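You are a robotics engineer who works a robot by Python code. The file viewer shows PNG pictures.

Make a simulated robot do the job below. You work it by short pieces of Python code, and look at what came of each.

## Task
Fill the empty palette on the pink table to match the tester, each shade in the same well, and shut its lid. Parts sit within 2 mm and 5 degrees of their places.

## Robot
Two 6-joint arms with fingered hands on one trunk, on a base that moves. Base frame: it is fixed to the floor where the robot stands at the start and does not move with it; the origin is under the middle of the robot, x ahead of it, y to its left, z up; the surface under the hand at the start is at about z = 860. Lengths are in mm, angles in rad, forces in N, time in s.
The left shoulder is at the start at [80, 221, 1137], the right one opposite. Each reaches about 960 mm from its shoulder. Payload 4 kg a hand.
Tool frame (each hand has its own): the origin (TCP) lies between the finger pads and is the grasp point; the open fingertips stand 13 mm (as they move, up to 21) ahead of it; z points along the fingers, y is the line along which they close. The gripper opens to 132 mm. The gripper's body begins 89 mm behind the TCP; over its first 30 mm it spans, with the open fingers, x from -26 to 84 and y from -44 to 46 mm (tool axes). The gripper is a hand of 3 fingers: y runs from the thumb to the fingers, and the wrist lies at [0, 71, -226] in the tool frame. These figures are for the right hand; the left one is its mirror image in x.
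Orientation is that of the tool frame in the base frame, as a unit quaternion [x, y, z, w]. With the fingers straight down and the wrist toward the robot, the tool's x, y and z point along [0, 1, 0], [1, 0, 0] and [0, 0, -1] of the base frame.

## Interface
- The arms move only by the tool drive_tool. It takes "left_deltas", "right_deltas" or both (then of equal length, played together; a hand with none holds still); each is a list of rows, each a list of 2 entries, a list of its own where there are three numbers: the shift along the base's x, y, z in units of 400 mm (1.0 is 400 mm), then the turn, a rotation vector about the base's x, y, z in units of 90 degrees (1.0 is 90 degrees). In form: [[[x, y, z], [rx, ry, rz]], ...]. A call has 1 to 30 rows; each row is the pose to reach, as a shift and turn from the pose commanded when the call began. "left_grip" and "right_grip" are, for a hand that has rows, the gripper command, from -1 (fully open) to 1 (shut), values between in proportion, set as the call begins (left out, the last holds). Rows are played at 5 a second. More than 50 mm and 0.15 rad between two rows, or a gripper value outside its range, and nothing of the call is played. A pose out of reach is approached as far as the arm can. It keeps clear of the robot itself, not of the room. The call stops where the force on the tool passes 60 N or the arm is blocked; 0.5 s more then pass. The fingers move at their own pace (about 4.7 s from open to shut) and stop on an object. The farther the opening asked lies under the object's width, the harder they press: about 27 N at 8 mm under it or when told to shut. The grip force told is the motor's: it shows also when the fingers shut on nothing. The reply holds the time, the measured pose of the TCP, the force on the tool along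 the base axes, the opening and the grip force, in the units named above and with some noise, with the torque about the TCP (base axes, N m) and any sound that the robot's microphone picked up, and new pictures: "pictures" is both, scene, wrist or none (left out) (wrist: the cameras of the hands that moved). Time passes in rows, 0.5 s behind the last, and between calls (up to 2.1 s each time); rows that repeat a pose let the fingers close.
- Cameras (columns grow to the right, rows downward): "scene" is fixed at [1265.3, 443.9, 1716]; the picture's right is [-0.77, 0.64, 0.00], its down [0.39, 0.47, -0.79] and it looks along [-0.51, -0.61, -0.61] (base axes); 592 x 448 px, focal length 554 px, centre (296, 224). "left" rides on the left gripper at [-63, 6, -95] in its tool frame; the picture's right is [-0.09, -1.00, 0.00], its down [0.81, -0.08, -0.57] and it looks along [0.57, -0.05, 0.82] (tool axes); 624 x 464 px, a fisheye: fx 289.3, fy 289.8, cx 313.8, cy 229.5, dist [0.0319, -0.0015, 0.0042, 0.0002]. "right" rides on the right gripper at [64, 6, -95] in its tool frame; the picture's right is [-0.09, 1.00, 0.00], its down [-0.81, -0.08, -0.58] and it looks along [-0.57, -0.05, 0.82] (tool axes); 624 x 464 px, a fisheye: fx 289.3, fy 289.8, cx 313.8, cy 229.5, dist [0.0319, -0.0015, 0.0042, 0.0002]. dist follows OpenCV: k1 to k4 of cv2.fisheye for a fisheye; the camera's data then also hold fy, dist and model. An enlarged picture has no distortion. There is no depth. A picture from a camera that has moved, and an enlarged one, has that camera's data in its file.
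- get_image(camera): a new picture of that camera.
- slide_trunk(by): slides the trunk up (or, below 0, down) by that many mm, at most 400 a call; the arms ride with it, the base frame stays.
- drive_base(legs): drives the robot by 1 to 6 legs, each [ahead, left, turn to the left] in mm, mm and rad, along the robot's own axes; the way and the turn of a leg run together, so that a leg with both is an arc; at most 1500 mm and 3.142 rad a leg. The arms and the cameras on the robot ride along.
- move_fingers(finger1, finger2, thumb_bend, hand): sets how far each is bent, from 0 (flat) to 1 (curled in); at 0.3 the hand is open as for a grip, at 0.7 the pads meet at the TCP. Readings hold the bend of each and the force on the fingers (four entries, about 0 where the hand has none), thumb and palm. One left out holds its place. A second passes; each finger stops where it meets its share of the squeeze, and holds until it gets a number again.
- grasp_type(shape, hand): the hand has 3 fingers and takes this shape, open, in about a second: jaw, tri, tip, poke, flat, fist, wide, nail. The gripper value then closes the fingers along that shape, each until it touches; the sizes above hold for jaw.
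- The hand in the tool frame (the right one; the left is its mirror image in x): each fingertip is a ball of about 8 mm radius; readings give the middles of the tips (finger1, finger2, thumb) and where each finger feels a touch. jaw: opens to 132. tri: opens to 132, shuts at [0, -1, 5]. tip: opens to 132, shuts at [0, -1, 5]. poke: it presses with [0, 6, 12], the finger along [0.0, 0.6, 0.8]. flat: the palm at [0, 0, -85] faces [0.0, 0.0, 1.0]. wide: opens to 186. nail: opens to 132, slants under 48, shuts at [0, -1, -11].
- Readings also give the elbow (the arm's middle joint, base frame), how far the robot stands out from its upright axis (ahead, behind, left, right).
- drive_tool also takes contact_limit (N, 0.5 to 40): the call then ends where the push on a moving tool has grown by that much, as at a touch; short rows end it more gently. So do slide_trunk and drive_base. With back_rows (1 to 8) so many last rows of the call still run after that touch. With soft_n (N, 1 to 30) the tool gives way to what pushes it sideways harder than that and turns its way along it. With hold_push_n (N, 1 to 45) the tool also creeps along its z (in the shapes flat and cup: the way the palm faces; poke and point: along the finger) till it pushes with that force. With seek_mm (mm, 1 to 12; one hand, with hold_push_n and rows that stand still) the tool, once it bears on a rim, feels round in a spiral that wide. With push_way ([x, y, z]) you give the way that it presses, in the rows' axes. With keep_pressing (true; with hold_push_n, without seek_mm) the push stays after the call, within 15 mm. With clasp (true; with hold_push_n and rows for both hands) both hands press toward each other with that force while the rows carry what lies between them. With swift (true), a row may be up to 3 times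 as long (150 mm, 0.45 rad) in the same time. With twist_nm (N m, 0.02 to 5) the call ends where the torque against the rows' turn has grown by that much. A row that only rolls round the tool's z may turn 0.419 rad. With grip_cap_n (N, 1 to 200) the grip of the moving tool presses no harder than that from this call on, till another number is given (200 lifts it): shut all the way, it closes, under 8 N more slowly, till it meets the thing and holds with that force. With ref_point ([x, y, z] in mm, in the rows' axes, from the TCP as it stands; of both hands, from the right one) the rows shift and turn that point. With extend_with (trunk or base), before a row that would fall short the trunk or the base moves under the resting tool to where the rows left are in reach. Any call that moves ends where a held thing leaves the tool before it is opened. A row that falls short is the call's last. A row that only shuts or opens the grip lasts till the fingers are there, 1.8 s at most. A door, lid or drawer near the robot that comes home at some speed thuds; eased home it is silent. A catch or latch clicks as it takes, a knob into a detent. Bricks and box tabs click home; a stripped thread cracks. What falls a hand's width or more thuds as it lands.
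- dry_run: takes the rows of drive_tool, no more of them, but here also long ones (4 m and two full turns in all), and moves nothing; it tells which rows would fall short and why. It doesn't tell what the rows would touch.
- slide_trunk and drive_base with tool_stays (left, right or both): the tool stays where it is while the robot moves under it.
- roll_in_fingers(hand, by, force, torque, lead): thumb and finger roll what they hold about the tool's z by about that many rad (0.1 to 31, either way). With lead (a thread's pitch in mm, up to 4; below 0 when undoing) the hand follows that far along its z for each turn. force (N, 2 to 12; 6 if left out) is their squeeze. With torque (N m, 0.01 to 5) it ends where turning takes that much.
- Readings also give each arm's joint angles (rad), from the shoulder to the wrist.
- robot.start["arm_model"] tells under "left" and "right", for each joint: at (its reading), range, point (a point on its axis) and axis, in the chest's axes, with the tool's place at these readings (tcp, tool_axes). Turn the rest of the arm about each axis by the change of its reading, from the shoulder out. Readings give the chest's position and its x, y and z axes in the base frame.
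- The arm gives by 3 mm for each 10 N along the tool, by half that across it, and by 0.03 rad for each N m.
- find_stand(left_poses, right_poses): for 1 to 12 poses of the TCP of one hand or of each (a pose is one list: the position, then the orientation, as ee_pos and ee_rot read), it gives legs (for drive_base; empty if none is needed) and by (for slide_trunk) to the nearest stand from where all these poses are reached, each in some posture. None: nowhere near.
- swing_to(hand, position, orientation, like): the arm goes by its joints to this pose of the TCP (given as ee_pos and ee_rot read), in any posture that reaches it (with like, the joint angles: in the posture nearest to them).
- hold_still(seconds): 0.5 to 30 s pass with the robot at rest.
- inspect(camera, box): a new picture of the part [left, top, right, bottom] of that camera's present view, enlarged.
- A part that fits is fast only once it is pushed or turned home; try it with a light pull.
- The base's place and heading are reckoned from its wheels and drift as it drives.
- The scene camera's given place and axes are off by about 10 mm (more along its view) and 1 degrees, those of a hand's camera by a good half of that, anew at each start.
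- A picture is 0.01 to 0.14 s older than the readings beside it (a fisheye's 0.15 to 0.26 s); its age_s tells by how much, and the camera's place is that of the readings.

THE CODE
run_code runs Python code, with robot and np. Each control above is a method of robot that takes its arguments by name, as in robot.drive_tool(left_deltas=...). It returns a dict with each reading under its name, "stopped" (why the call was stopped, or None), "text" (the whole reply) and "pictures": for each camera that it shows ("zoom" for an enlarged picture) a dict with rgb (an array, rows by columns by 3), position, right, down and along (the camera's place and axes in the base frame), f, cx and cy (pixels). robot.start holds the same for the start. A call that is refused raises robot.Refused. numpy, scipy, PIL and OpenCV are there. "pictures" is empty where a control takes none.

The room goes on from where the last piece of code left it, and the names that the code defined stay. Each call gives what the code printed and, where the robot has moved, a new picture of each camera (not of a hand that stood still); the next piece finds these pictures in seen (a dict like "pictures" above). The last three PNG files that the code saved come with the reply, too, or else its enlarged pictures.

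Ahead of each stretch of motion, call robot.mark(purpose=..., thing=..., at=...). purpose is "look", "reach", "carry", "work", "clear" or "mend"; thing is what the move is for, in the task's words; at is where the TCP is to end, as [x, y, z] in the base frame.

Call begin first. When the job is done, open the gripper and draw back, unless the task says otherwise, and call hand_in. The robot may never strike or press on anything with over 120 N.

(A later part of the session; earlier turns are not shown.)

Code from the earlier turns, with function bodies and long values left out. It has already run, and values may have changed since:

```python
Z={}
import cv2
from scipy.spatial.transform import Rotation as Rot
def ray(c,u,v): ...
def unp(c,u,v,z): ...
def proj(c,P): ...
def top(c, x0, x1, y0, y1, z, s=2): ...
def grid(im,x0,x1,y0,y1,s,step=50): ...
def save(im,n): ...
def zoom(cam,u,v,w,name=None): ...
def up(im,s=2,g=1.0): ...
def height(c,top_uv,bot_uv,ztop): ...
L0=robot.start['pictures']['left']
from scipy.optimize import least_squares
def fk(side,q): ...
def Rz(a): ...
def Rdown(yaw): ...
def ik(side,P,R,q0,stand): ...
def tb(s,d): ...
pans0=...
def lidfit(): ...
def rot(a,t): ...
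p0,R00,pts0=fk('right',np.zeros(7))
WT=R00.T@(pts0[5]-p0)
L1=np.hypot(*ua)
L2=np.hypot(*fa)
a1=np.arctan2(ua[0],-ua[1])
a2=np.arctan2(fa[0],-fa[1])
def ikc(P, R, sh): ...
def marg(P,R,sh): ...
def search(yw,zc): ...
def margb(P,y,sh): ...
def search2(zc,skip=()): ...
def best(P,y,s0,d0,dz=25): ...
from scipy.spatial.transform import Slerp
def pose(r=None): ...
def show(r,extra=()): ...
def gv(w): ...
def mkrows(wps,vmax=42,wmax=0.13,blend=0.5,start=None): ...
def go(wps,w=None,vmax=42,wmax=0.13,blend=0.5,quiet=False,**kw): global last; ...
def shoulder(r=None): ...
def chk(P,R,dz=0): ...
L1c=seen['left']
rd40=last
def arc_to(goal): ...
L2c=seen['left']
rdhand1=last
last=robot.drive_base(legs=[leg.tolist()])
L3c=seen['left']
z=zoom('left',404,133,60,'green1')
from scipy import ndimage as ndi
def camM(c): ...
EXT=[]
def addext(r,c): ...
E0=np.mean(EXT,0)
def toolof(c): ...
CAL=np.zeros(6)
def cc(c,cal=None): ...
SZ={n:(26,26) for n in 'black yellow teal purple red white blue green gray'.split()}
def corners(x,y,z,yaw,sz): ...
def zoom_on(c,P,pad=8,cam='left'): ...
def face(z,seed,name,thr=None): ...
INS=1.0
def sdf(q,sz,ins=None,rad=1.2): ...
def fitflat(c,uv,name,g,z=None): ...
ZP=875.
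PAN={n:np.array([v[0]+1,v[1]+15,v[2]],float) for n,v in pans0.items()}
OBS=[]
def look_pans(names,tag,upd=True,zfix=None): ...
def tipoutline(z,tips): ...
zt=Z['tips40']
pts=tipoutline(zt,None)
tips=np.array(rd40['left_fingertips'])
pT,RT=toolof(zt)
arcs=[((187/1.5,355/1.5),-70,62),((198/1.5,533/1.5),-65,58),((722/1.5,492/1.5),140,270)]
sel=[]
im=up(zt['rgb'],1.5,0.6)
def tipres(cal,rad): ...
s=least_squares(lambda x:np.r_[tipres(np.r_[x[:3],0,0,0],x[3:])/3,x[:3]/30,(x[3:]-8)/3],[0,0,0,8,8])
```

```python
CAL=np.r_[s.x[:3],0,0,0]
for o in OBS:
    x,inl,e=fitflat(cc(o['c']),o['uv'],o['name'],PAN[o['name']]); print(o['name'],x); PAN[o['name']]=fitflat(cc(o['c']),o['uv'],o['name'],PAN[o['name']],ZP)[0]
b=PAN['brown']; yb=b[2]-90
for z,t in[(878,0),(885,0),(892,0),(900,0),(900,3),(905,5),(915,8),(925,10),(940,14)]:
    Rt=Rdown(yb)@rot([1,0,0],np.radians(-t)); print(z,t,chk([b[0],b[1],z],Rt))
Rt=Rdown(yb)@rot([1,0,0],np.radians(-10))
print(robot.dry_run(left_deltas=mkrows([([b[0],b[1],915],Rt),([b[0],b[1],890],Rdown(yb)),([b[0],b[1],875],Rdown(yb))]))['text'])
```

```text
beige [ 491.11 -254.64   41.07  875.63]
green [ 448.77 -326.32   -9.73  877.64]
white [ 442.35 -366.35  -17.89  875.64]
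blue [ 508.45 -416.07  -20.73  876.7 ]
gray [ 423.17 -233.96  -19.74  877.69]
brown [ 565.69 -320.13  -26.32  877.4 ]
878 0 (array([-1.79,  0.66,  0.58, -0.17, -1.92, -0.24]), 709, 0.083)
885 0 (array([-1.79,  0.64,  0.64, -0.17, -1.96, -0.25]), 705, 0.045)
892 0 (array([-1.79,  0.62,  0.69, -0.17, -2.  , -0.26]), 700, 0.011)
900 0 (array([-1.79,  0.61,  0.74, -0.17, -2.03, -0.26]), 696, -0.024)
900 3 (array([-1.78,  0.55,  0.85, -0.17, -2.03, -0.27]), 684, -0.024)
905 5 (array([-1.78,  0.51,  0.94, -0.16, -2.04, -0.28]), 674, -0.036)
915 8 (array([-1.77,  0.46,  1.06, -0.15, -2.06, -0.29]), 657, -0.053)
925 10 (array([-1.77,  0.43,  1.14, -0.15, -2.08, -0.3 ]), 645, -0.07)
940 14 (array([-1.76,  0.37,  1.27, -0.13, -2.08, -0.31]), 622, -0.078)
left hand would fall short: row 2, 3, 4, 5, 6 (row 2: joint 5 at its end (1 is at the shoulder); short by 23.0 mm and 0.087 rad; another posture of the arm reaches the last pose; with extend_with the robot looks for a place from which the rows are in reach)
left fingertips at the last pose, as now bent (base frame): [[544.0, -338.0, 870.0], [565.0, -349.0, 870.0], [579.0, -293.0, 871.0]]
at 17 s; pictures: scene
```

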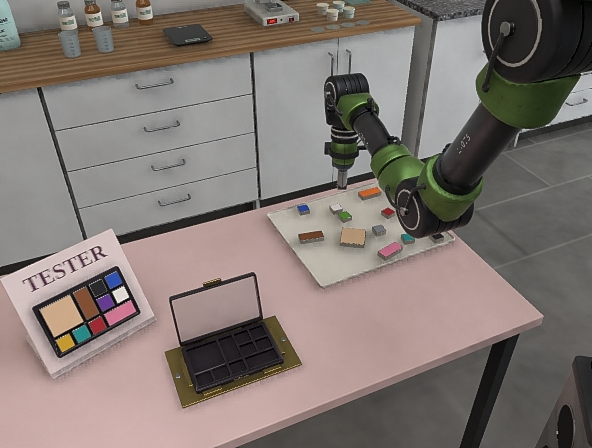

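```python
def fkc(q,sh=None):
    sh=shoulder() if sh is None else sh
    az,q2,q4,q5,q6,q7=q
    r=L1*np.sin(q2+a1)+L2*np.sin(q2+q4+a2); z=-L1*np.cos(q2+a1)-L2*np.cos(q2+q4+a2)
    R=rot([0,0,1],az)@rot([0,-1,0],q2+q4)@rot([0,0,1],q5)@rot([0,1,0],-q6)@rot([0,0,1],q7)@R00
    return sh+[r*np.cos(az),r*np.sin(az),z]-R@WT,R
def jpath(A,B,ts):
    qa=ikc(*A,shoulder())[0]; qb=ikc(*B,shoulder())[0]; return [fkc(qa+(qb-qa)*t) for t in ts]
tgt=(np.array([b[0],b[1],891]),Rdown(yb))
wp=jpath(pose(),tgt,np.linspace(0,1,11))
for p,R in wp: print(p,R[:,2],chk(p,R)[2])
wp=wp[1:8]
d=robot.dry_run(left_deltas=mkrows(wp)); print(d['text'])
robot.mark(purpose='reach',thing='brown pan',at=[round(b[0]),round(b[1]),878])
if 'short' not in d['text']:
    go(wp,w=38,vmax=30); c=look_pans(['brown','beige','blue'],'v2',upd=False); addext(last,c); print(wp[-1][0],toolof(c)[0],EXT[-1])
```

```text
[ 461.4 -336.1 1002.1] [-0.33 -0.38 -0.86] 0.015
[ 470.53 -340.25  986.64] [-0.29 -0.35 -0.89] 0.015
[ 480.12 -343.08  972.02] [-0.26 -0.32 -0.91] 0.015
[ 490.1  -344.61  958.29] [-0.22 -0.29 -0.93] 0.015
[ 500.44 -344.85  945.49] [-0.19 -0.25 -0.95] 0.015
[ 511.07 -343.82  933.68] [-0.16 -0.21 -0.96] 0.015
[ 521.95 -341.55  922.91] [-0.12 -0.17 -0.98] 0.015
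[ 533.03 -338.04  913.21] [-0.09 -0.13 -0.99] 0.016
[ 544.25 -333.35  904.64] [-0.06 -0.09 -0.99] 0.016
[ 555.57 -327.51  897.22] [-0.03 -0.04 -1.  ] 0.016
[ 566.94 -320.54  891.  ] [ 0.  0. -1.] 0.016
every row is in reach
left fingertips at the last pose, as now bent (base frame): [[509.0, -355.0, 913.0], [529.0, -367.0, 912.0], [547.0, -313.0, 904.0]]
t 18.3 stop None pos [ 532.2 -336.1  912.5] yaw -119.92 z-axis [-0.095, -0.131, -0.987] F [0.3, -0.5, 0.1] gap 37.7 gf 0.0 q [0.679, 0.52, 0.0, 0.969, -0.14, -2.004, -0.311] chest [584.2, 397.9, 1521.2]
brown fixedz [ 576.58 -331.82  -62.07] 1.51 freez [ 565.57 -331.31  -62.15  890.14] 0.831 inl 0.37
beige fixedz [ 490.6  -252.77   41.17] 0.07 freez [ 490.78 -253.15   41.07  876.01] 0.025 inl 1.00
blue fixedz [ 516.18 -408.61  -18.03] 1.22 freez [ 508.9  -382.77  -14.32  908.85] 0.728 inl 0.26
[ 533.03 -338.04  913.21] [ 532.89 -336.6   912.78] [-62.28   6.18 -95.02  -0.46   0.51  -1.61]
at 18 s; pictures: scene, left, pans.png
```

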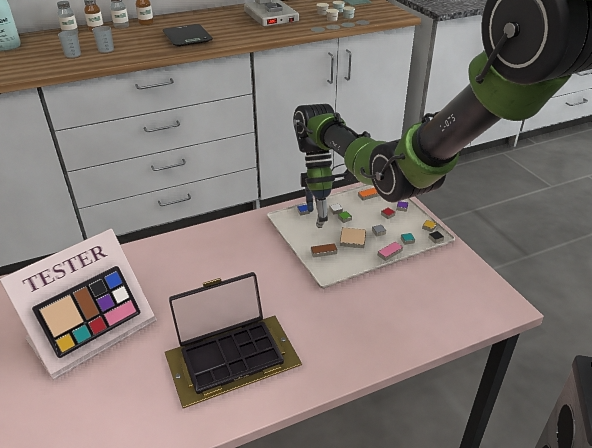

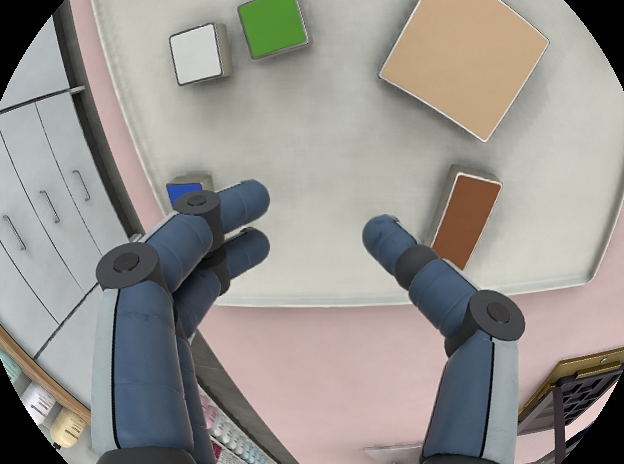

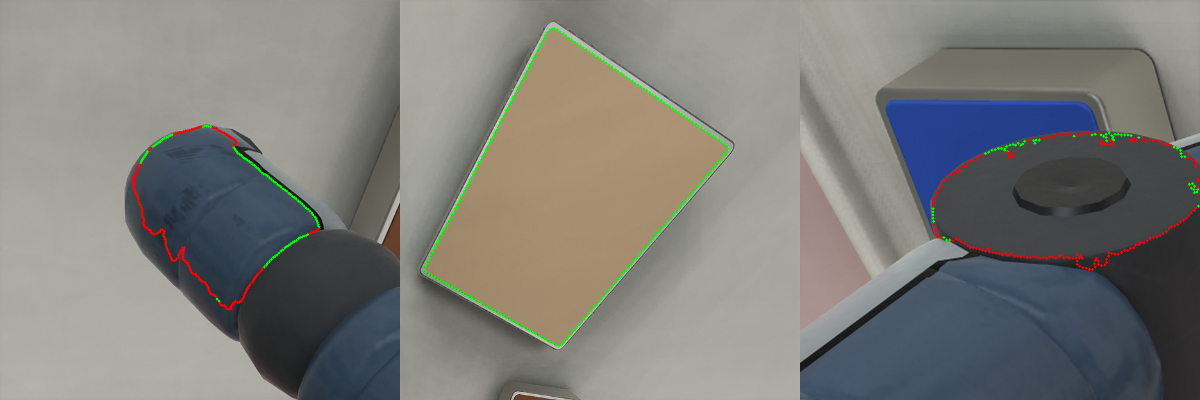

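```python
c=seen['left']; P=unp(cc(c),463,226,ZP); print(P); PAN['brown']=np.array([P[0],P[1],-26.])
look_pans(['brown','white','green'],'v2')
z=robot.inspect(camera='scene',box=[280,170,460,290])['pictures']['zoom']; Z['tray2']=z
save(np.hstack([Z['tray']['rgb'],z['rgb']]),'a')
print(last['text'][-600:])
```

```text
[ 572.52 -274.94  875.  ]
brown fixedz [ 573.56 -275.36  -30.37] 0.07 freez [ 572.33 -276.11  -30.43  877.13] 0.017 inl 0.85
white fixedz [ 442.04 -364.93  -17.96] 0.05 freez [ 442.05 -364.9   -17.96  875.04] 0.052 inl 1.00
green fixedz [ 448.65 -325.57   -9.78] 0.09 freez [ 448.91 -325.13   -9.78  876.61] 0.015 inl 1.00
ght_shape: jaw
right_bend: [0.3, 0.3, 0.3]
right_finger forces: [0.1, 0.0, 0.0, 0.1, 0.1, 0.0]
right_fingertips: [[11.9, 73.8, 5.5], [-11.7, 74.0, 4.6], [0.1, -73.7, 3.6]]
right_joint angles: [0.073, 1.4, 0.0, 2.288, 0.051, 1.899, -0.04]
right_elbow: [75.2, 321.5, 1493.3]
left joints allow a turn about the tool's z of: [2.618, -0.175]
trunk travel left (down, up): [-774.0, 66.0]
robot x, y, heading: [586.4, 398.7, -2.491]
stands out: [584.0, 290.0, 633.0, 300.0]
chest position: [584.2, 397.9, 1521.2]
chest axes: [[-0.7977, -0.6031, -0.0028], [0.6031, -0.7977, -0.0007], [-0.0018, -0.0022, 1.0]]
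at 18 s; pictures: pans.png, a.png
```

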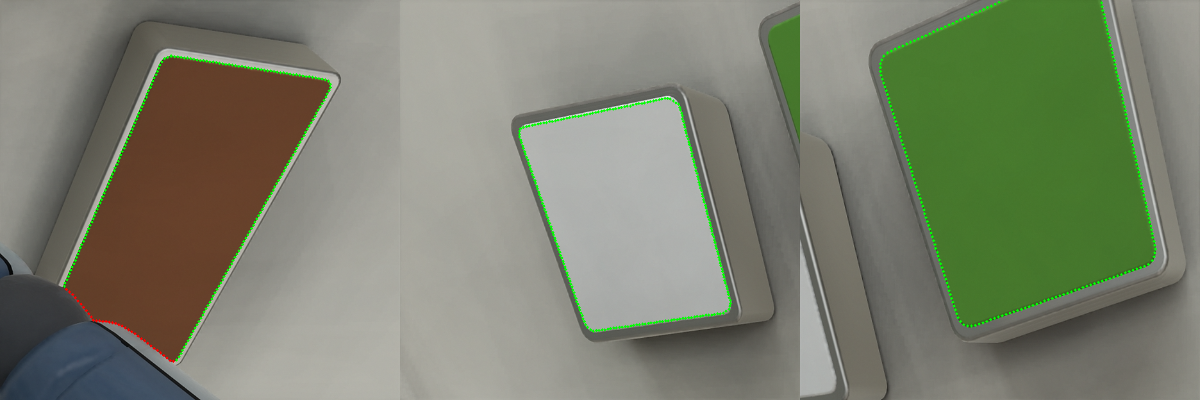

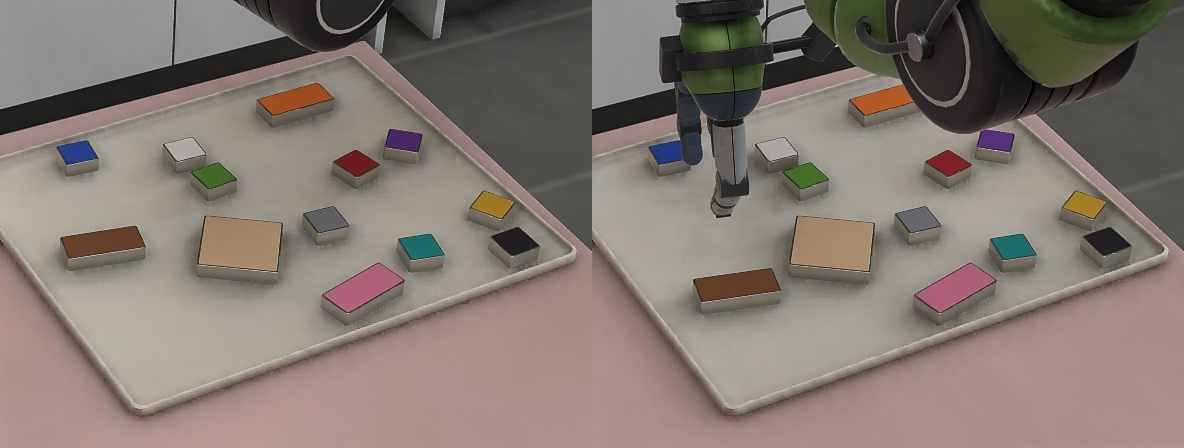

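```python
for o in OBS:
    if o['name']=='brown' and o['tag']=='v1': o['id']='brown_old'
def bundle(verbose=True,noise=0.5):
    ids=sorted({o.get('id',o['name']) for o in OBS}); tags=sorted({o['tag'] for o in OBS})
    g={}
    for o in OBS:
        i=o.get('id',o['name'])
        if i not in g:
            P=unp(cc(o['c']),*o['uv'].T,ZP).mean(0); g[i]=fitflat(cc(o['c']),o['uv'],o['name'],[P[0],P[1],PAN[o['name']][2]],ZP)[0]
    def f(x):
        cal=x[:6]; z=x[6]; ins=x[7]; pp=x[12:12+3*len(ids)].reshape(-1,3); nz=x[12+3*len(ids):].reshape(-1,6); out=[]
        for o in OBS:
            p=pp[ids.index(o.get('id',o['name']))]; uv=o['uv'][::4]; P=unp(cc(o['c'],cal+nz[tags.index(o['tag'])]),*uv.T,z)
            out.append(sdf((P[:,:2]-p[:2])@Rz(p[2])[:2,:2],SZ[o['name']],ins+{'white':x[10],'black':x[11]}.get(o['name'],0))/0.15)
        out+= [tipres(cal,x[8:10])/4,(x[8:10]-[7.6,8.5])/0.4,cal[:3]/5,cal[3:]/0.008,x[10:12]/0.3,(nz[:,:3]/noise).ravel(),(nz[:,3:]/0.002).ravel()]
        return np.concatenate(out)
    x0=np.r_[CAL,ZP,INS,7.5,8.4,0,0,np.ravel([g[i] for i in ids]),np.zeros(6*len(tags))]
    s=least_squares(f,x0,x_scale='jac'); x=s.x; sd=np.sqrt(np.diag(np.linalg.inv(s.jac.T@s.jac)))
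    if verbose:
        print('cal',x[:3],np.degrees(x[3:6]),'z,ins,..',x[6:12],'sd',sd[:3],np.degrees(sd[3:6]),sd[6:8],'rms',s.fun.std())
        for t,n in zip(tags,x[12+3*len(ids):].reshape(-1,6)): print(' ',t,n[:3],np.degrees(n[3:]))
    return x,dict(zip(ids,x[12:12+3*len(ids)].reshape(-1,3)))
x,pp=bundle(); print(pp)
CAL=x[:6]; ZP=x[6]; INS=x[7]; PAN.update({k:v for k,v in pp.items() if k in PAN})
b=PAN['brown']; yb=b[2]-90
for dz in(40,50,55,60):
    print(dz,[chk([b[0],b[1],z],Rdown(yb),dz)[1:] for z in(875,878,885,892,900)])
```

```text
cal [-0.77 -6.32  1.35] [-0.19 -0.02 -0.17] z,ins,.. [874.55   0.82   7.35   8.42   0.11  -0.  ] sd [0.54 0.51 1.45] [0.15 0.17 0.26] [1.25 0.02] rms 0.2778833491370884
  v1 [ 0.13 -0.5  -0.56] [-0.02  0.08  0.08]
  v2 [-0.32  0.47  0.51] [ 0.   -0.1  -0.09]
{'beige': array([ 490.92, -253.87,   41.28]), 'blue': array([ 509.38, -417.1 ,  -20.53]), 'brown': array([ 573.81, -276.32,  -30.1 ]), 'brown_old': array([ 567.14, -319.86,  -26.07]), 'gray': array([ 422.38, -233.03,  -19.58]), 'green': array([ 448.72, -326.72,   -9.6 ]), 'white': array([ 442.3 , -366.4 ,  -17.73])}
40 [(700, 0.12), (698, 0.105), (693, 0.073), (689, 0.043), (684, 0.01)]
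50 [(707, 0.097), (705, 0.111), (700, 0.12), (695, 0.086), (690, 0.051)]
55 [(710, 0.075), (708, 0.088), (703, 0.119), (699, 0.11), (693, 0.073)]
60 [(713, 0.053), (711, 0.066), (707, 0.097), (702, 0.128), (697, 0.096)]
at 18 s; pictures: none, as the robot has not moved
```

```python
robot.mark(purpose='reach',thing='brown pan',at=[round(b[0]),round(b[1]),878])
last=robot.slide_trunk(by=52); show(last)
tgt=(np.array([b[0],b[1],894]),Rdown(yb))
wp=jpath(pose(),tgt,np.linspace(0,1,6)[1:])
for p,R in wp: print(p,R[:,2],chk(p,R)[2])
d=robot.dry_run(left_deltas=mkrows(wp+[(tgt[0]-[0,0,19],tgt[1])])); print(d['text'])
if 'short' not in d['text']:
    go(wp,vmax=30); c=look_pans(['brown','beige'],'v3',upd=False); addext(last,c); print(wp[-1][0],toolof(c)[0],EXT[-1])
```

```text
t 19.7 stop None pos [ 532.8 -336.3  964.4] yaw -120.03 z-axis [-0.095, -0.129, -0.987] F [-0.3, -0.4, 0.2] gap 37.7 gf 0.1 q [0.679, 0.522, 0.0, 0.967, -0.141, -2.004, -0.312] chest [583.9, 396.4, 1574.0]
[ 540.95 -325.56  949.42] [-0.08 -0.1  -0.99] 0.028
[ 549.14 -314.17  934.87] [-0.06 -0.08 -1.  ] 0.042
[ 557.35 -302.16  920.77] [-0.04 -0.05 -1.  ] 0.056
[ 565.58 -289.53  907.14] [-0.02 -0.03 -1.  ] 0.071
[ 573.81 -276.32  894.  ] [ 0.  0. -1.] 0.085
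every row is in reach
left fingertips at the last pose, as now bent (base frame): [[549.0, -293.0, 870.0], [570.0, -305.0, 870.0], [587.0, -252.0, 872.0]]
t 21.3 stop None pos [ 573.7 -276.1  893.2] yaw -120.13 z-axis [0.002, -0.001, -1.0] F [-0.2, 0.7, -0.2] gap 37.7 gf 0.1 q [0.698, 0.482, 0.0, 0.791, -0.208, -1.937, -0.305] chest [584.1, 396.8, 1574.1]
brown fixedz [ 574.79 -263.92  -27.69] 0.11 freez [ 574.24 -263.82  -27.52  876.26] 0.057 inl 0.93
beige fixedz [ 489.42 -254.04   41.22] 0.03 freez [ 489.28 -253.97   41.26  875.44] 0.017 inl 1.00
[ 573.81 -276.32  894.  ] [ 572.79 -276.74  895.38] [-64.03   7.04 -96.63  -0.47   0.51  -1.61]
at 21 s; pictures: scene, right, left, pans.png
```

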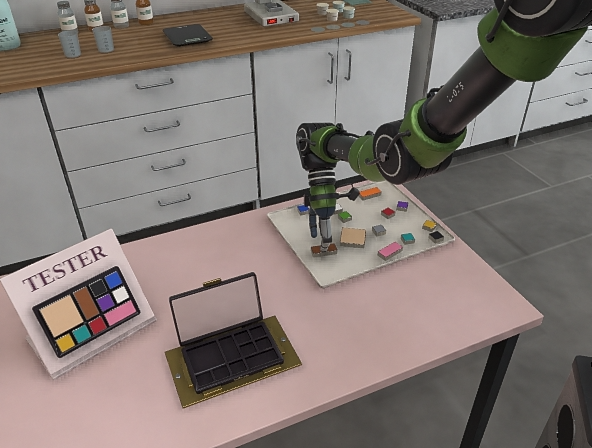

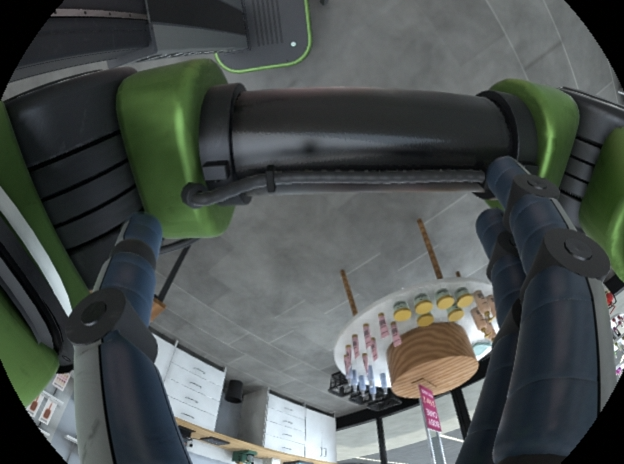

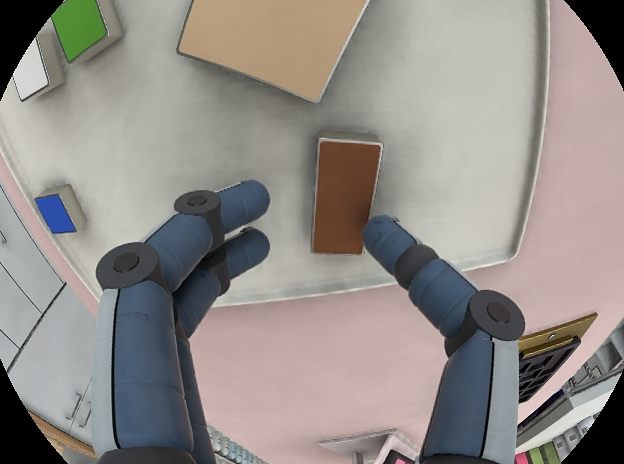

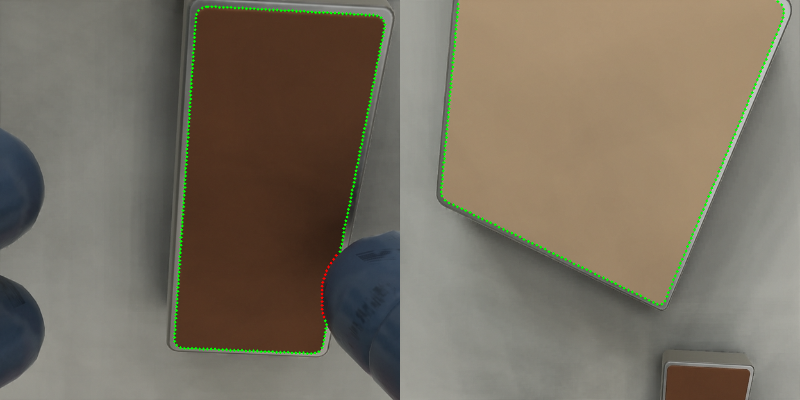

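```python
OBS[-2]['id']='brown3'
def toolcam(c):
    # camera expressed in the tool frame (free of pose noise)
    M=Rot.from_rotvec(E0[3:]).as_matrix(); d=dict(c); d.update(position=E0[:3].copy(),right=M[:,0],down=M[:,1],along=M[:,2]); return cc(d)
def onplane(c,uv,p,R):
    d=ray(c,uv[:,0],uv[:,1])@R; o=(np.array(c['position'])-p)@R
    return o[:2]-d[:,:2]*(o[2]/d[:,2:3])
def pan_in_tool(n,guess,szxy=None,tilt=False,img='pans',pad=14):
    szxy=szxy or {'brown':(58,26),'pink':(26,58)}.get(n,SZ[n])
    c=toolcam(L3c); z=zoom_on(c,corners(*guess,0,szxy),pad); zc_=toolcam(z); uv=face(z,proj(zc_,guess),n)
    def f(x): return sdf(onplane(zc_,uv,x[:3],Rot.from_rotvec(np.radians([x[4],x[5],x[3]] if len(x)>4 else [0,0,x[3]])).as_matrix()),szxy,INS+{'white':0.11}.get(n,0))
    x=np.r_[guess,0.]
    for fs in(2,0.5,0.1): s=least_squares(f,x,loss='cauchy',f_scale=fs); x=s.x
    s2=least_squares(f,np.r_[x,0,0],loss='cauchy',f_scale=0.2); s2=least_squares(f,s2.x,loss='cauchy',f_scale=0.05); inl=abs(s2.fun)<0.2
    print(n,'in tool: flat',x,'%.3f'%np.median(abs(s.fun)),' full',s2.x,'%.3f inl %.2f'%(np.median(abs(s2.fun)),inl.mean()))
    im=z['rgb'].copy()
    for p,i in zip(uv,inl): cv2.circle(im,(int(p[0]),int(p[1])),1,(0,255,0) if i else (255,0,0),-1)
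    if img: save(im,img)
    return s2.x if tilt else x
t=pan_in_tool('brown',[-5,-11,19])
z=robot.inspect(camera='scene',box=[280,170,460,290])['pictures']['zoom']
save(up(np.hstack([Z['tray2']['rgb'][200:360,50:300],z['rgb'][200:360,50:300]]),2.4),'a')
```

```text
brown in tool: flat [ -5.2  -11.93  19.4   -2.56] 0.033  full [ -5.12 -11.96  19.6   -2.51  -0.14   0.28] 0.021 inl 0.93
at 21 s; pictures: pans.png, a.png
```

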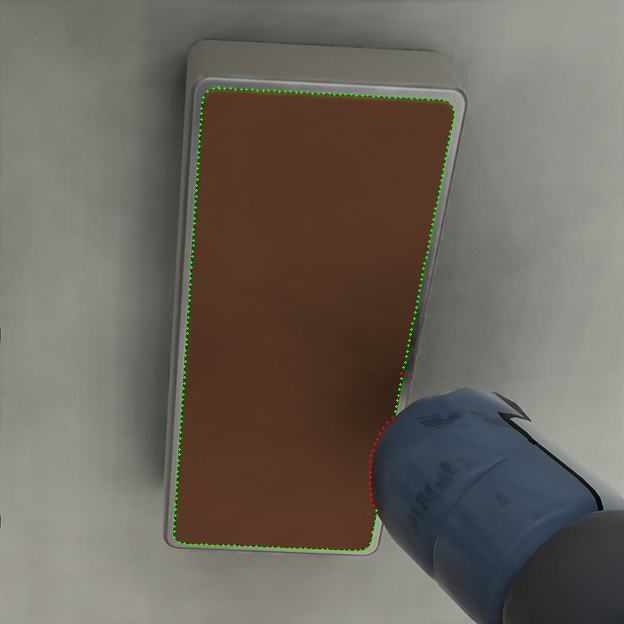

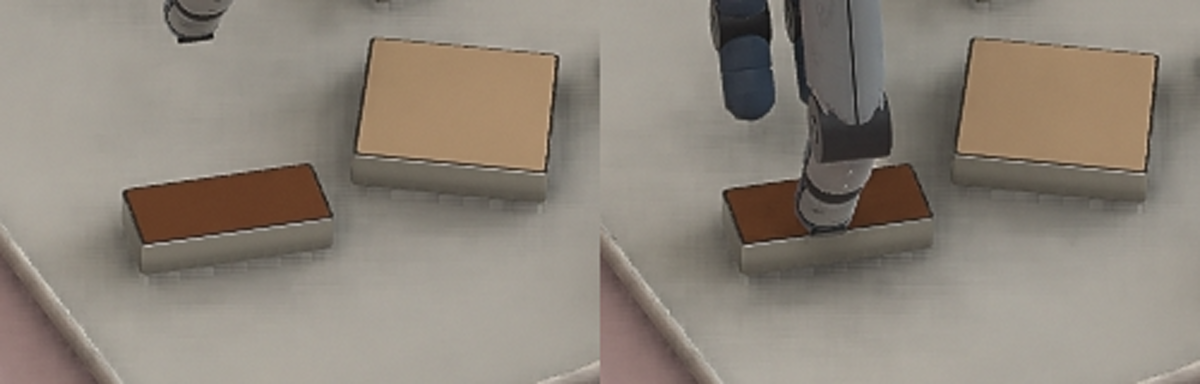

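```python
OBS[:]=[o for o in OBS if not(o['name']=='brown' and o['tag']=='v2')]
last=robot.hold_still(seconds=0.5); show(last)
t=pan_in_tool('brown',[-5,-11,19])
c=robot.get_image(camera='left'); print(c['text'],c['taken']); c=c['pictures']['left']; addext(last,c); print(toolof(c)[0],EXT[-1])
```

```text
t 21.9 stop None pos [ 573.8 -276.1  893.1] yaw -120.13 z-axis [-0.001, -0.002, -1.0] F [1.3, -0.4, 0.0] gap 37.7 gf 0.0 q [0.698, 0.482, 0.0, 0.792, -0.206, -1.937, -0.307] chest [584.2, 396.9, 1574.1]
brown in tool: flat [ -4.92 -11.19  19.18  -2.57] 0.038  full [ -4.81 -11.23  19.43  -2.52  -0.11   0.35] 0.022 inl 0.95
taken 
[ 574.11 -277.08  894.21] [-62.72   6.78 -95.62  -0.46   0.51  -1.61]
at 22 s; pictures: scene, pans.png
```

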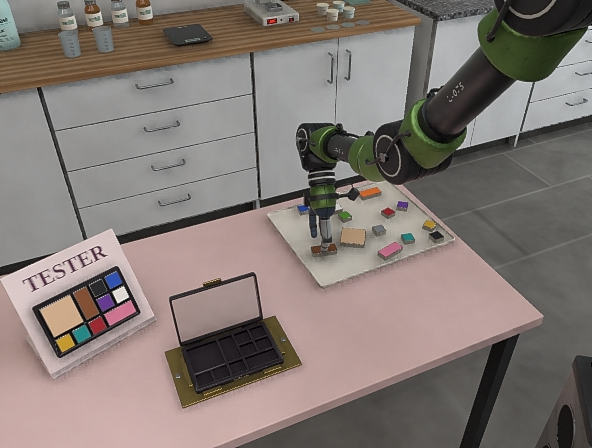

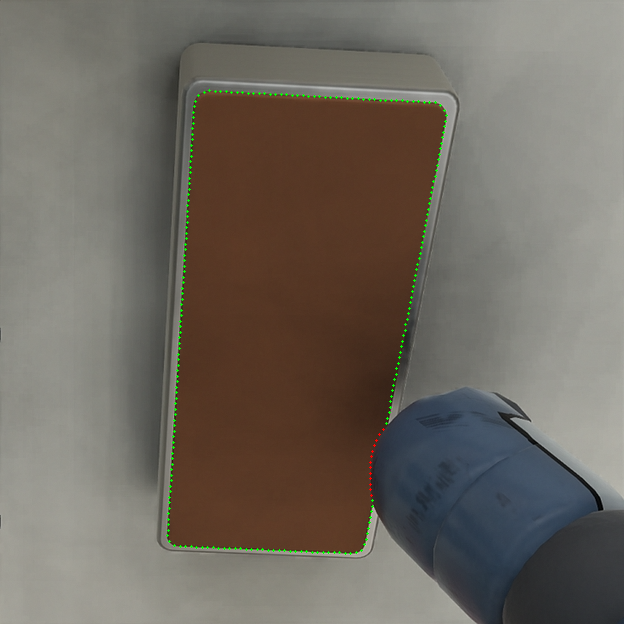

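```python
def mkrows(wps,vmax=42,wmax=0.13,blend=0.5,start=None,tail=True):
    p0,R0_=start if start is not None else pose()
    P=[p0]; Rs=[R0_]
    for p,R in wps: P.append(np.array(p,float)); Rs.append(Rs[-1] if R is None else R)
    P=np.array(P); RR=Rot.from_matrix(np.array(Rs))
    nv=len(P)-1; vm=np.broadcast_to(vmax,(nv,)); wm=np.broadcast_to(wmax,(nv,))
    seg=[max(np.linalg.norm(P[i+1]-P[i])/vm[i],(RR[i+1]*RR[i].inv()).magnitude()/wm[i],1e-3) for i in range(nv)]
    T=np.r_[0,np.cumsum(seg)]; L=T[-1]
    n=int(np.ceil(L+1.2)) if L>0.15 else 1
    w=np.ones(n)
    if n>=2: w[0]=0.55; w[-1]=0.4
    if n>=4: w[-2]=0.85
    if tail: w=np.r_[w,0.03]
    u=np.cumsum(w)/w.sum()*L; u[-1]=L
    sl=Slerp(T,RR); rows=[]
    for t in u:
        b=min(blend,t,L-t); tt=np.clip(t+np.linspace(-b,b,9),0,L)
        p=np.array([np.interp(tt,T,P[:,k]).mean() for k in range(3)]); r=sl(tt).mean()
        rows.append([((p-p0)/400).tolist(),((r*RR[0].inv()).as_rotvec()/(np.pi/2)).tolist()])
    return rows
STILL=[[0,0,0],[0,0,0]]
def grip(w,n=1,**kw):
    global last
    last=robot.drive_tool(left_deltas=[STILL]*n,left_grip=gv(w),**kw); show(last,['left_fingertips','left_finger forces'])
    print([l for l in last['text'].split('\n') if any(k in l for k in('touch','sound','heard','feel'))])
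def grasp_target(t,zt,xt=0):
    p,R=pose(); yaw=np.degrees(np.arctan2(R[1,1],R[0,1]))-t[3]; Rg=Rdown(yaw)
    return p+R@t[:3]-Rg@[xt,-0.7,zt],Rg
pg,Rg=grasp_target(t,2.8); print(pg,chk(pg,Rg),chk(pg+[0,0,13],Rg))
robot.mark(purpose='reach',thing='brown pan',at=pg.round().tolist())
go([(pg+[0,0,13],Rg),(pg,Rg)],vmax=8)
t1=pan_in_tool('brown',[0,-0.7,3])
```

```text
[ 574.83 -264.61  876.7 ] (array([-1.79,  0.49,  0.71, -0.17, -1.88, -0.25]), 699, 0.128) (array([-1.79,  0.46,  0.8 , -0.18, -1.94, -0.26]), 690, 0.067)
t 23.3 stop None pos [ 574.9 -264.9  879.7] yaw -117.66 z-axis [0.001, -0.002, -1.0] F [-0.1, -0.6, 0.3] gap 37.5 gf 0.1 q [0.7, 0.473, 0.0, 0.757, -0.175, -1.902, -0.258] chest [584.2, 396.9, 1574.1]
brown in tool: flat [ 0.05 -1.63  4.37 -0.11] 0.044  full [ 0.23 -1.66  4.68 -0.07 -0.11  0.4 ] 0.013 inl 1.00
at 23 s; pictures: scene, left, pans.png
```

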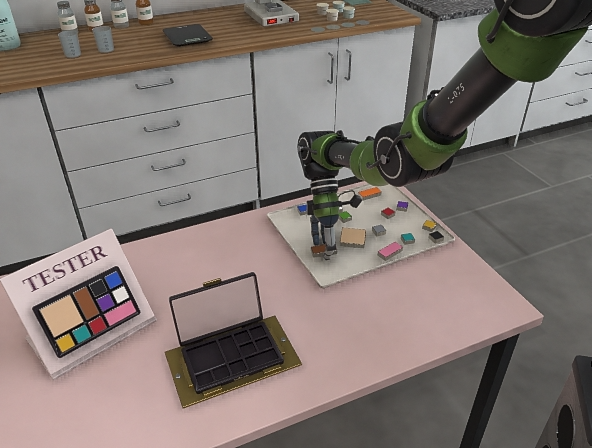

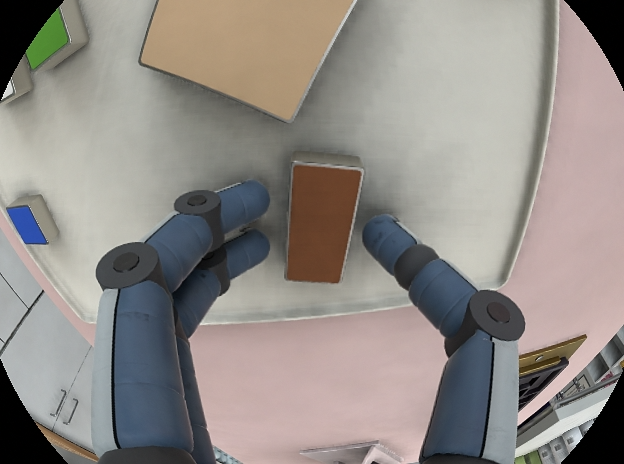

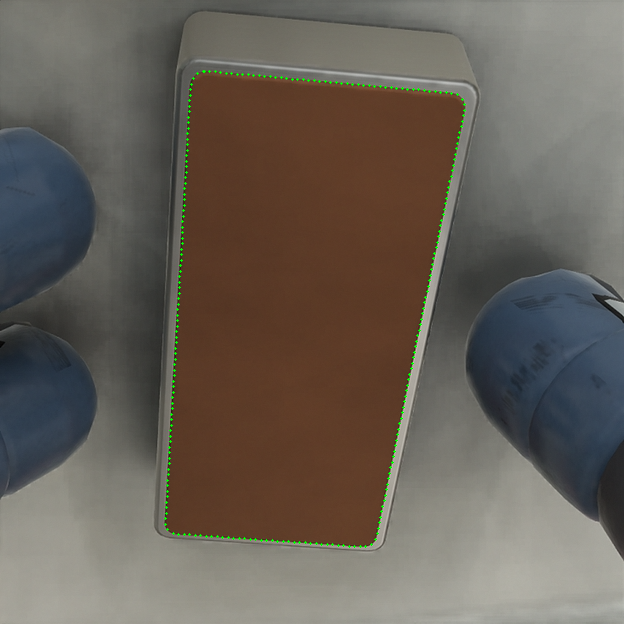

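```python
row=[[0,0,-1.5/400],[0,0,0]]
last=robot.drive_tool(left_deltas=[row]*6,left_grip=1,grip_cap_n=6); show(last); print(last['text'][:700])
t1=pan_in_tool('brown',[0,-0.7,3])
```

```text
t 24.5 stop None pos [ 575.3 -265.2  878.4] yaw -117.66 z-axis [0.002, -0.0, -1.0] F [0.5, 0.7, 4.8] gap 22.9 gf 5.7 q [0.702, 0.478, 0.0, 0.745, -0.176, -1.897, -0.257] chest [584.5, 397.4, 1573.1]
time: 24.5
left_ee_pos: [575.3, -265.2, 878.4]
left_ee_rot: [0.971, -0.239, 0.001, 0.0]
left_contact_force: [0.5, 0.7, 4.8]
left_mean force: [-0.06, 0.93, 5.0]
left_moment: [0.01, -0.01, 0.01]
left_finger_gap: 22.9
left_gripper_force: 5.7
left_shape: tip
left_bend: [0.64, 0.64, 0.62]
left_finger forces: [3.9, 4.9, 0.0, 0.1, 7.8, 0.0]
left_fingertips: [[-12.2, 19.1, 5.7], [12.2, 19.2, 5.7], [-0.7, -21.0, 4.4]]
left_touch: [[-11.9, 14.2, 7.4], [11.8, 14.5, 7.7], [0.2, -16.3, 5.8]]
left_joint angles: [0.702, 0.478, 0.0, 0.745, -0.176, -1.897, -0.257]
left_elbow: [610.5, -27.5, 1255.4]
right_ee_pos: [249.5, 443.0, 1632.1]
right_ee_rot: [0.896, -0.445, 0.0, 0.0]
right_contact_force: [-0.7, -0.4, 
brown in tool: flat [ 0.04 -1.53  3.18 -0.59] 0.041  full [ 0.2  -1.56  3.45 -0.54 -0.17  0.32] 0.024 inl 0.98
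at 25 s; pictures: scene, left, pans.png
```

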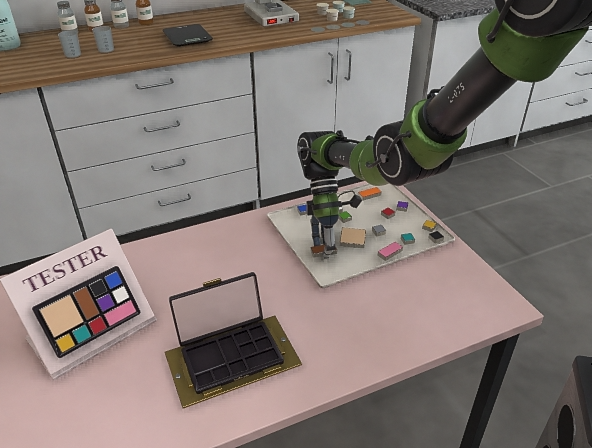

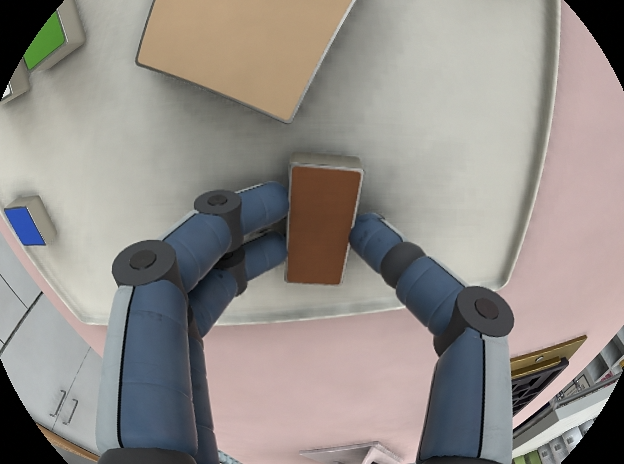

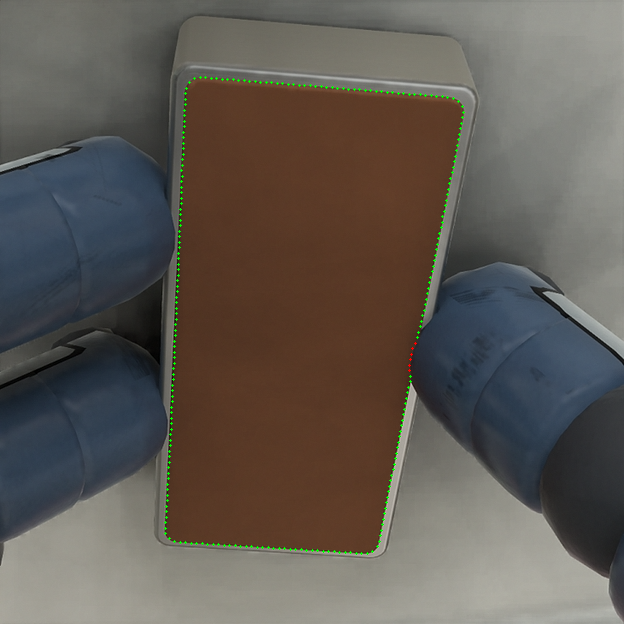

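```python
PC=np.array([917,-145,874.5]); PY=-14.9; PIT=32.
# palette frame: u along +s (towards the tester's left column), v towards the front
WELL=dict(beige=(1.5,-.5,2,2),brown=(0,-.5,1,2),black=(-1,-1,1,1),blue=(-2,-1,1,1),purple=(-1,0,1,1),white=(-2,0,1,1),yellow=(2,1,1,1),teal=(1,1,1,1),red=(0,1,1,1),pink=(-1.5,1,2,1))
def pal(u,v,h=0): return PC+Rz(PY)@[u,v,h]
def wellp(n,h=0): return pal(WELL[n][0]*PIT,WELL[n][1]*PIT,h)
def rowposes(rows,start=None):
    p,R=start or pose(); return [(p+400*np.array(a),Rot.from_rotvec(np.array(b)*np.pi/2).as_matrix()@R) for a,b in rows]
RP=Rdown(PY+180); p,R=pose()
wp=[(p+[0,0,16],R),(np.array([590,-255,905]),Rdown(-150)),(np.array([660,-200,912]),Rdown(-185)),(pal(-140,0,40),RP),(wellp('brown',30),RP)]
rows=mkrows(wp,vmax=[10,42,42,42,36])
for q in rowposes(rows): print(q[0],chk(*q)[2])
d=robot.dry_run(left_deltas=rows); print(d['text'])
if 'short' not in d['text']:
    robot.mark(purpose='carry',thing='brown pan',at=wellp('brown',13).round().tolist())
    go(wp,vmax=[10,42,42,42,36]); show(last,['left_touch','left_fingertips','left_finger forces']); print(wp[-1][0])
    t1=pan_in_tool('brown',[0,-0.7,3])
```

```text
[ 575.3  -265.2   883.71] 0.093
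[ 575.61 -264.98  892.67] 0.054
[ 578.22 -263.17  896.51] 0.047
[ 581.49 -260.91  898.86] 0.055
[ 584.76 -258.64  901.22] 0.072
[ 588.03 -256.37  903.58] 0.098
[ 595.85 -250.4   905.56] 0.131
[ 610.09 -239.22  907.01] 0.176
[ 624.48 -227.91  908.45] 0.235
[ 638.86 -216.61  909.89] 0.306
[ 653.35 -205.24  911.32] 0.388
[ 677.23 -187.11  912.35] 0.468
[ 709.71 -162.83  913.02] 0.552
[ 742.19 -138.55  913.69] 0.652
[ 774.66 -116.38  914.18] 0.763
[ 807.   -118.92  912.57] 0.829
[ 839.28 -131.59  910.11] 0.889
[ 871.56 -144.25  907.65] 0.893
[ 899.   -155.02  905.56] 0.844
[ 911.92 -160.08  904.57] 0.824
[ 912.89 -160.46  904.5 ] 0.823
every row is in reach
left fingertips at the last pose, as now bent (base frame): [[896.0, -143.0, 898.0], [890.0, -167.0, 898.0], [932.0, -165.0, 899.0]]
t 29.3 stop None pos [ 911.5 -160.8  903.3] yaw 165.46 z-axis [0.0, 0.0, -1.0] F [0.1, -0.3, -0.2] gap 23.3 gf 5.9 q [1.457, -0.019, 0.0, 1.503, -0.559, -1.021, -2.175] chest [585.6, 397.7, 1573.5]
t 29.3 stop None pos [ 911.5 -160.8  903.3] yaw 165.46 z-axis [0.0, 0.0, -1.0] F [0.1, -0.3, -0.2] gap 23.3 gf 5.9 q [1.457, -0.019, 0.0, 1.503, -0.559, -1.021, -2.175] chest [585.6, 397.7, 1573.5]
    left_touch [[-11.3, 12.5, 5.0], [12.4, 13.0, 4.7], [-0.8, -14.1, 4.8]]
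    left_fingertips [[-12.2, 19.1, 5.7], [12.2, 19.2, 5.7], [-0.7, -21.0, 4.4]]
    left_finger forces [3.0, 3.2, 0.1, 0.0, 6.0, 0.0]
[ 912.89 -160.46  904.5 ]
brown in tool: flat [ 0.02 -1.11  3.07 -0.5 ] 0.043  full [ 0.16 -1.11  3.3  -0.47  0.98  0.26] 0.023 inl 0.96
at 29 s; pictures: scene, left, pans.png
```

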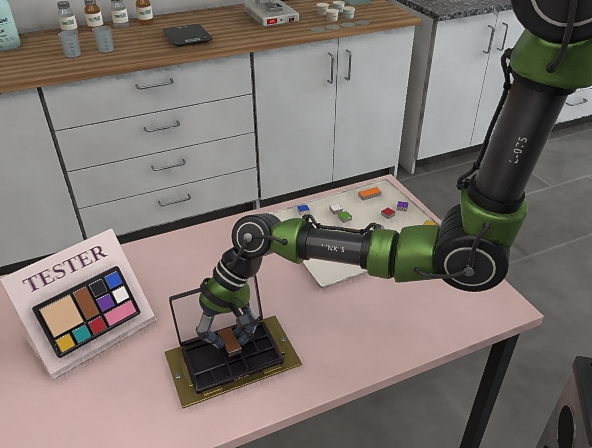

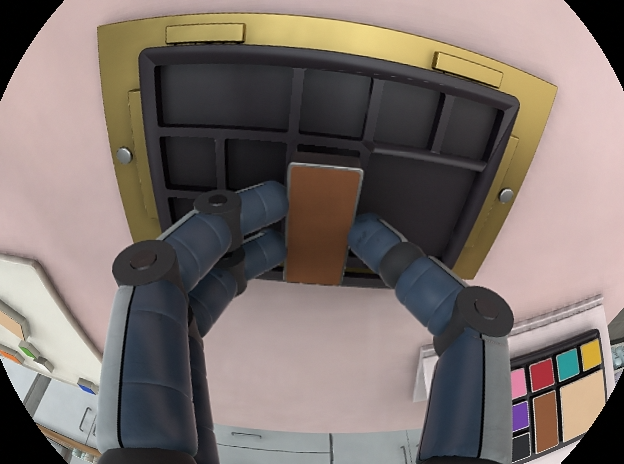

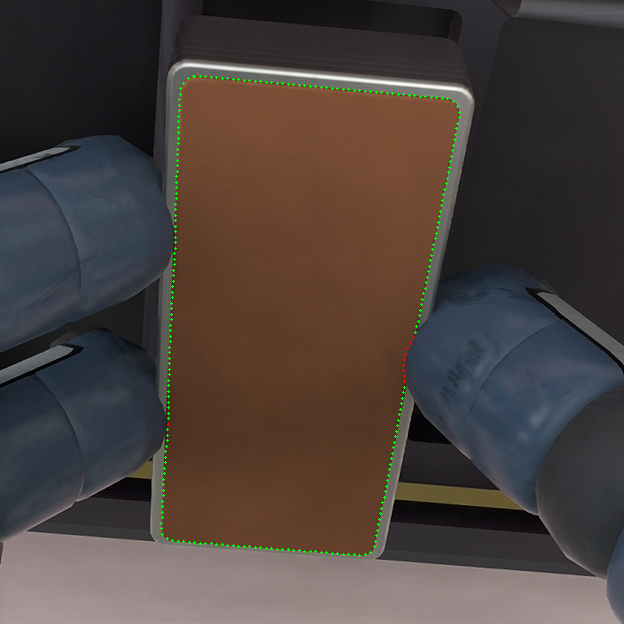

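```python
za=robot.inspect(camera='left',box=[135,40,310,215])['pictures']['zoom']
zb2=robot.inspect(camera='left',box=[280,50,450,220])['pictures']['zoom']
zc2=robot.inspect(camera='left',box=[360,80,530,250])['pictures']['zoom']
save(np.hstack([up(z['rgb'],1,0.7) for z in(za,zb2,zc2)]),'a')
def incam(c,p,R):
    d=dict(c); d.update(position=R.T@(np.array(c['position'])-p),right=R.T@c['right'],down=R.T@c['down'],along=R.T@c['along']); return d
def palguess():
    p,R=pose(); return R.T@(PC-p),R.T@Rz(PY)
pp_,RR_=palguess()
ims=[top(incam(toolcam(z),pp_,RR_),-90,90,-60,60,0,7) for z in(za,zb2,zc2)]
im=np.where(ims[0].sum(2,keepdims=True)>0,ims[0],np.where(ims[1].sum(2,keepdims=True)>0,ims[1],ims[2]))
save(grid(up(im,1,0.7),-90,90,-60,60,7,16),'b')
```

```text
at 29 s; pictures: a.png, b.png
```

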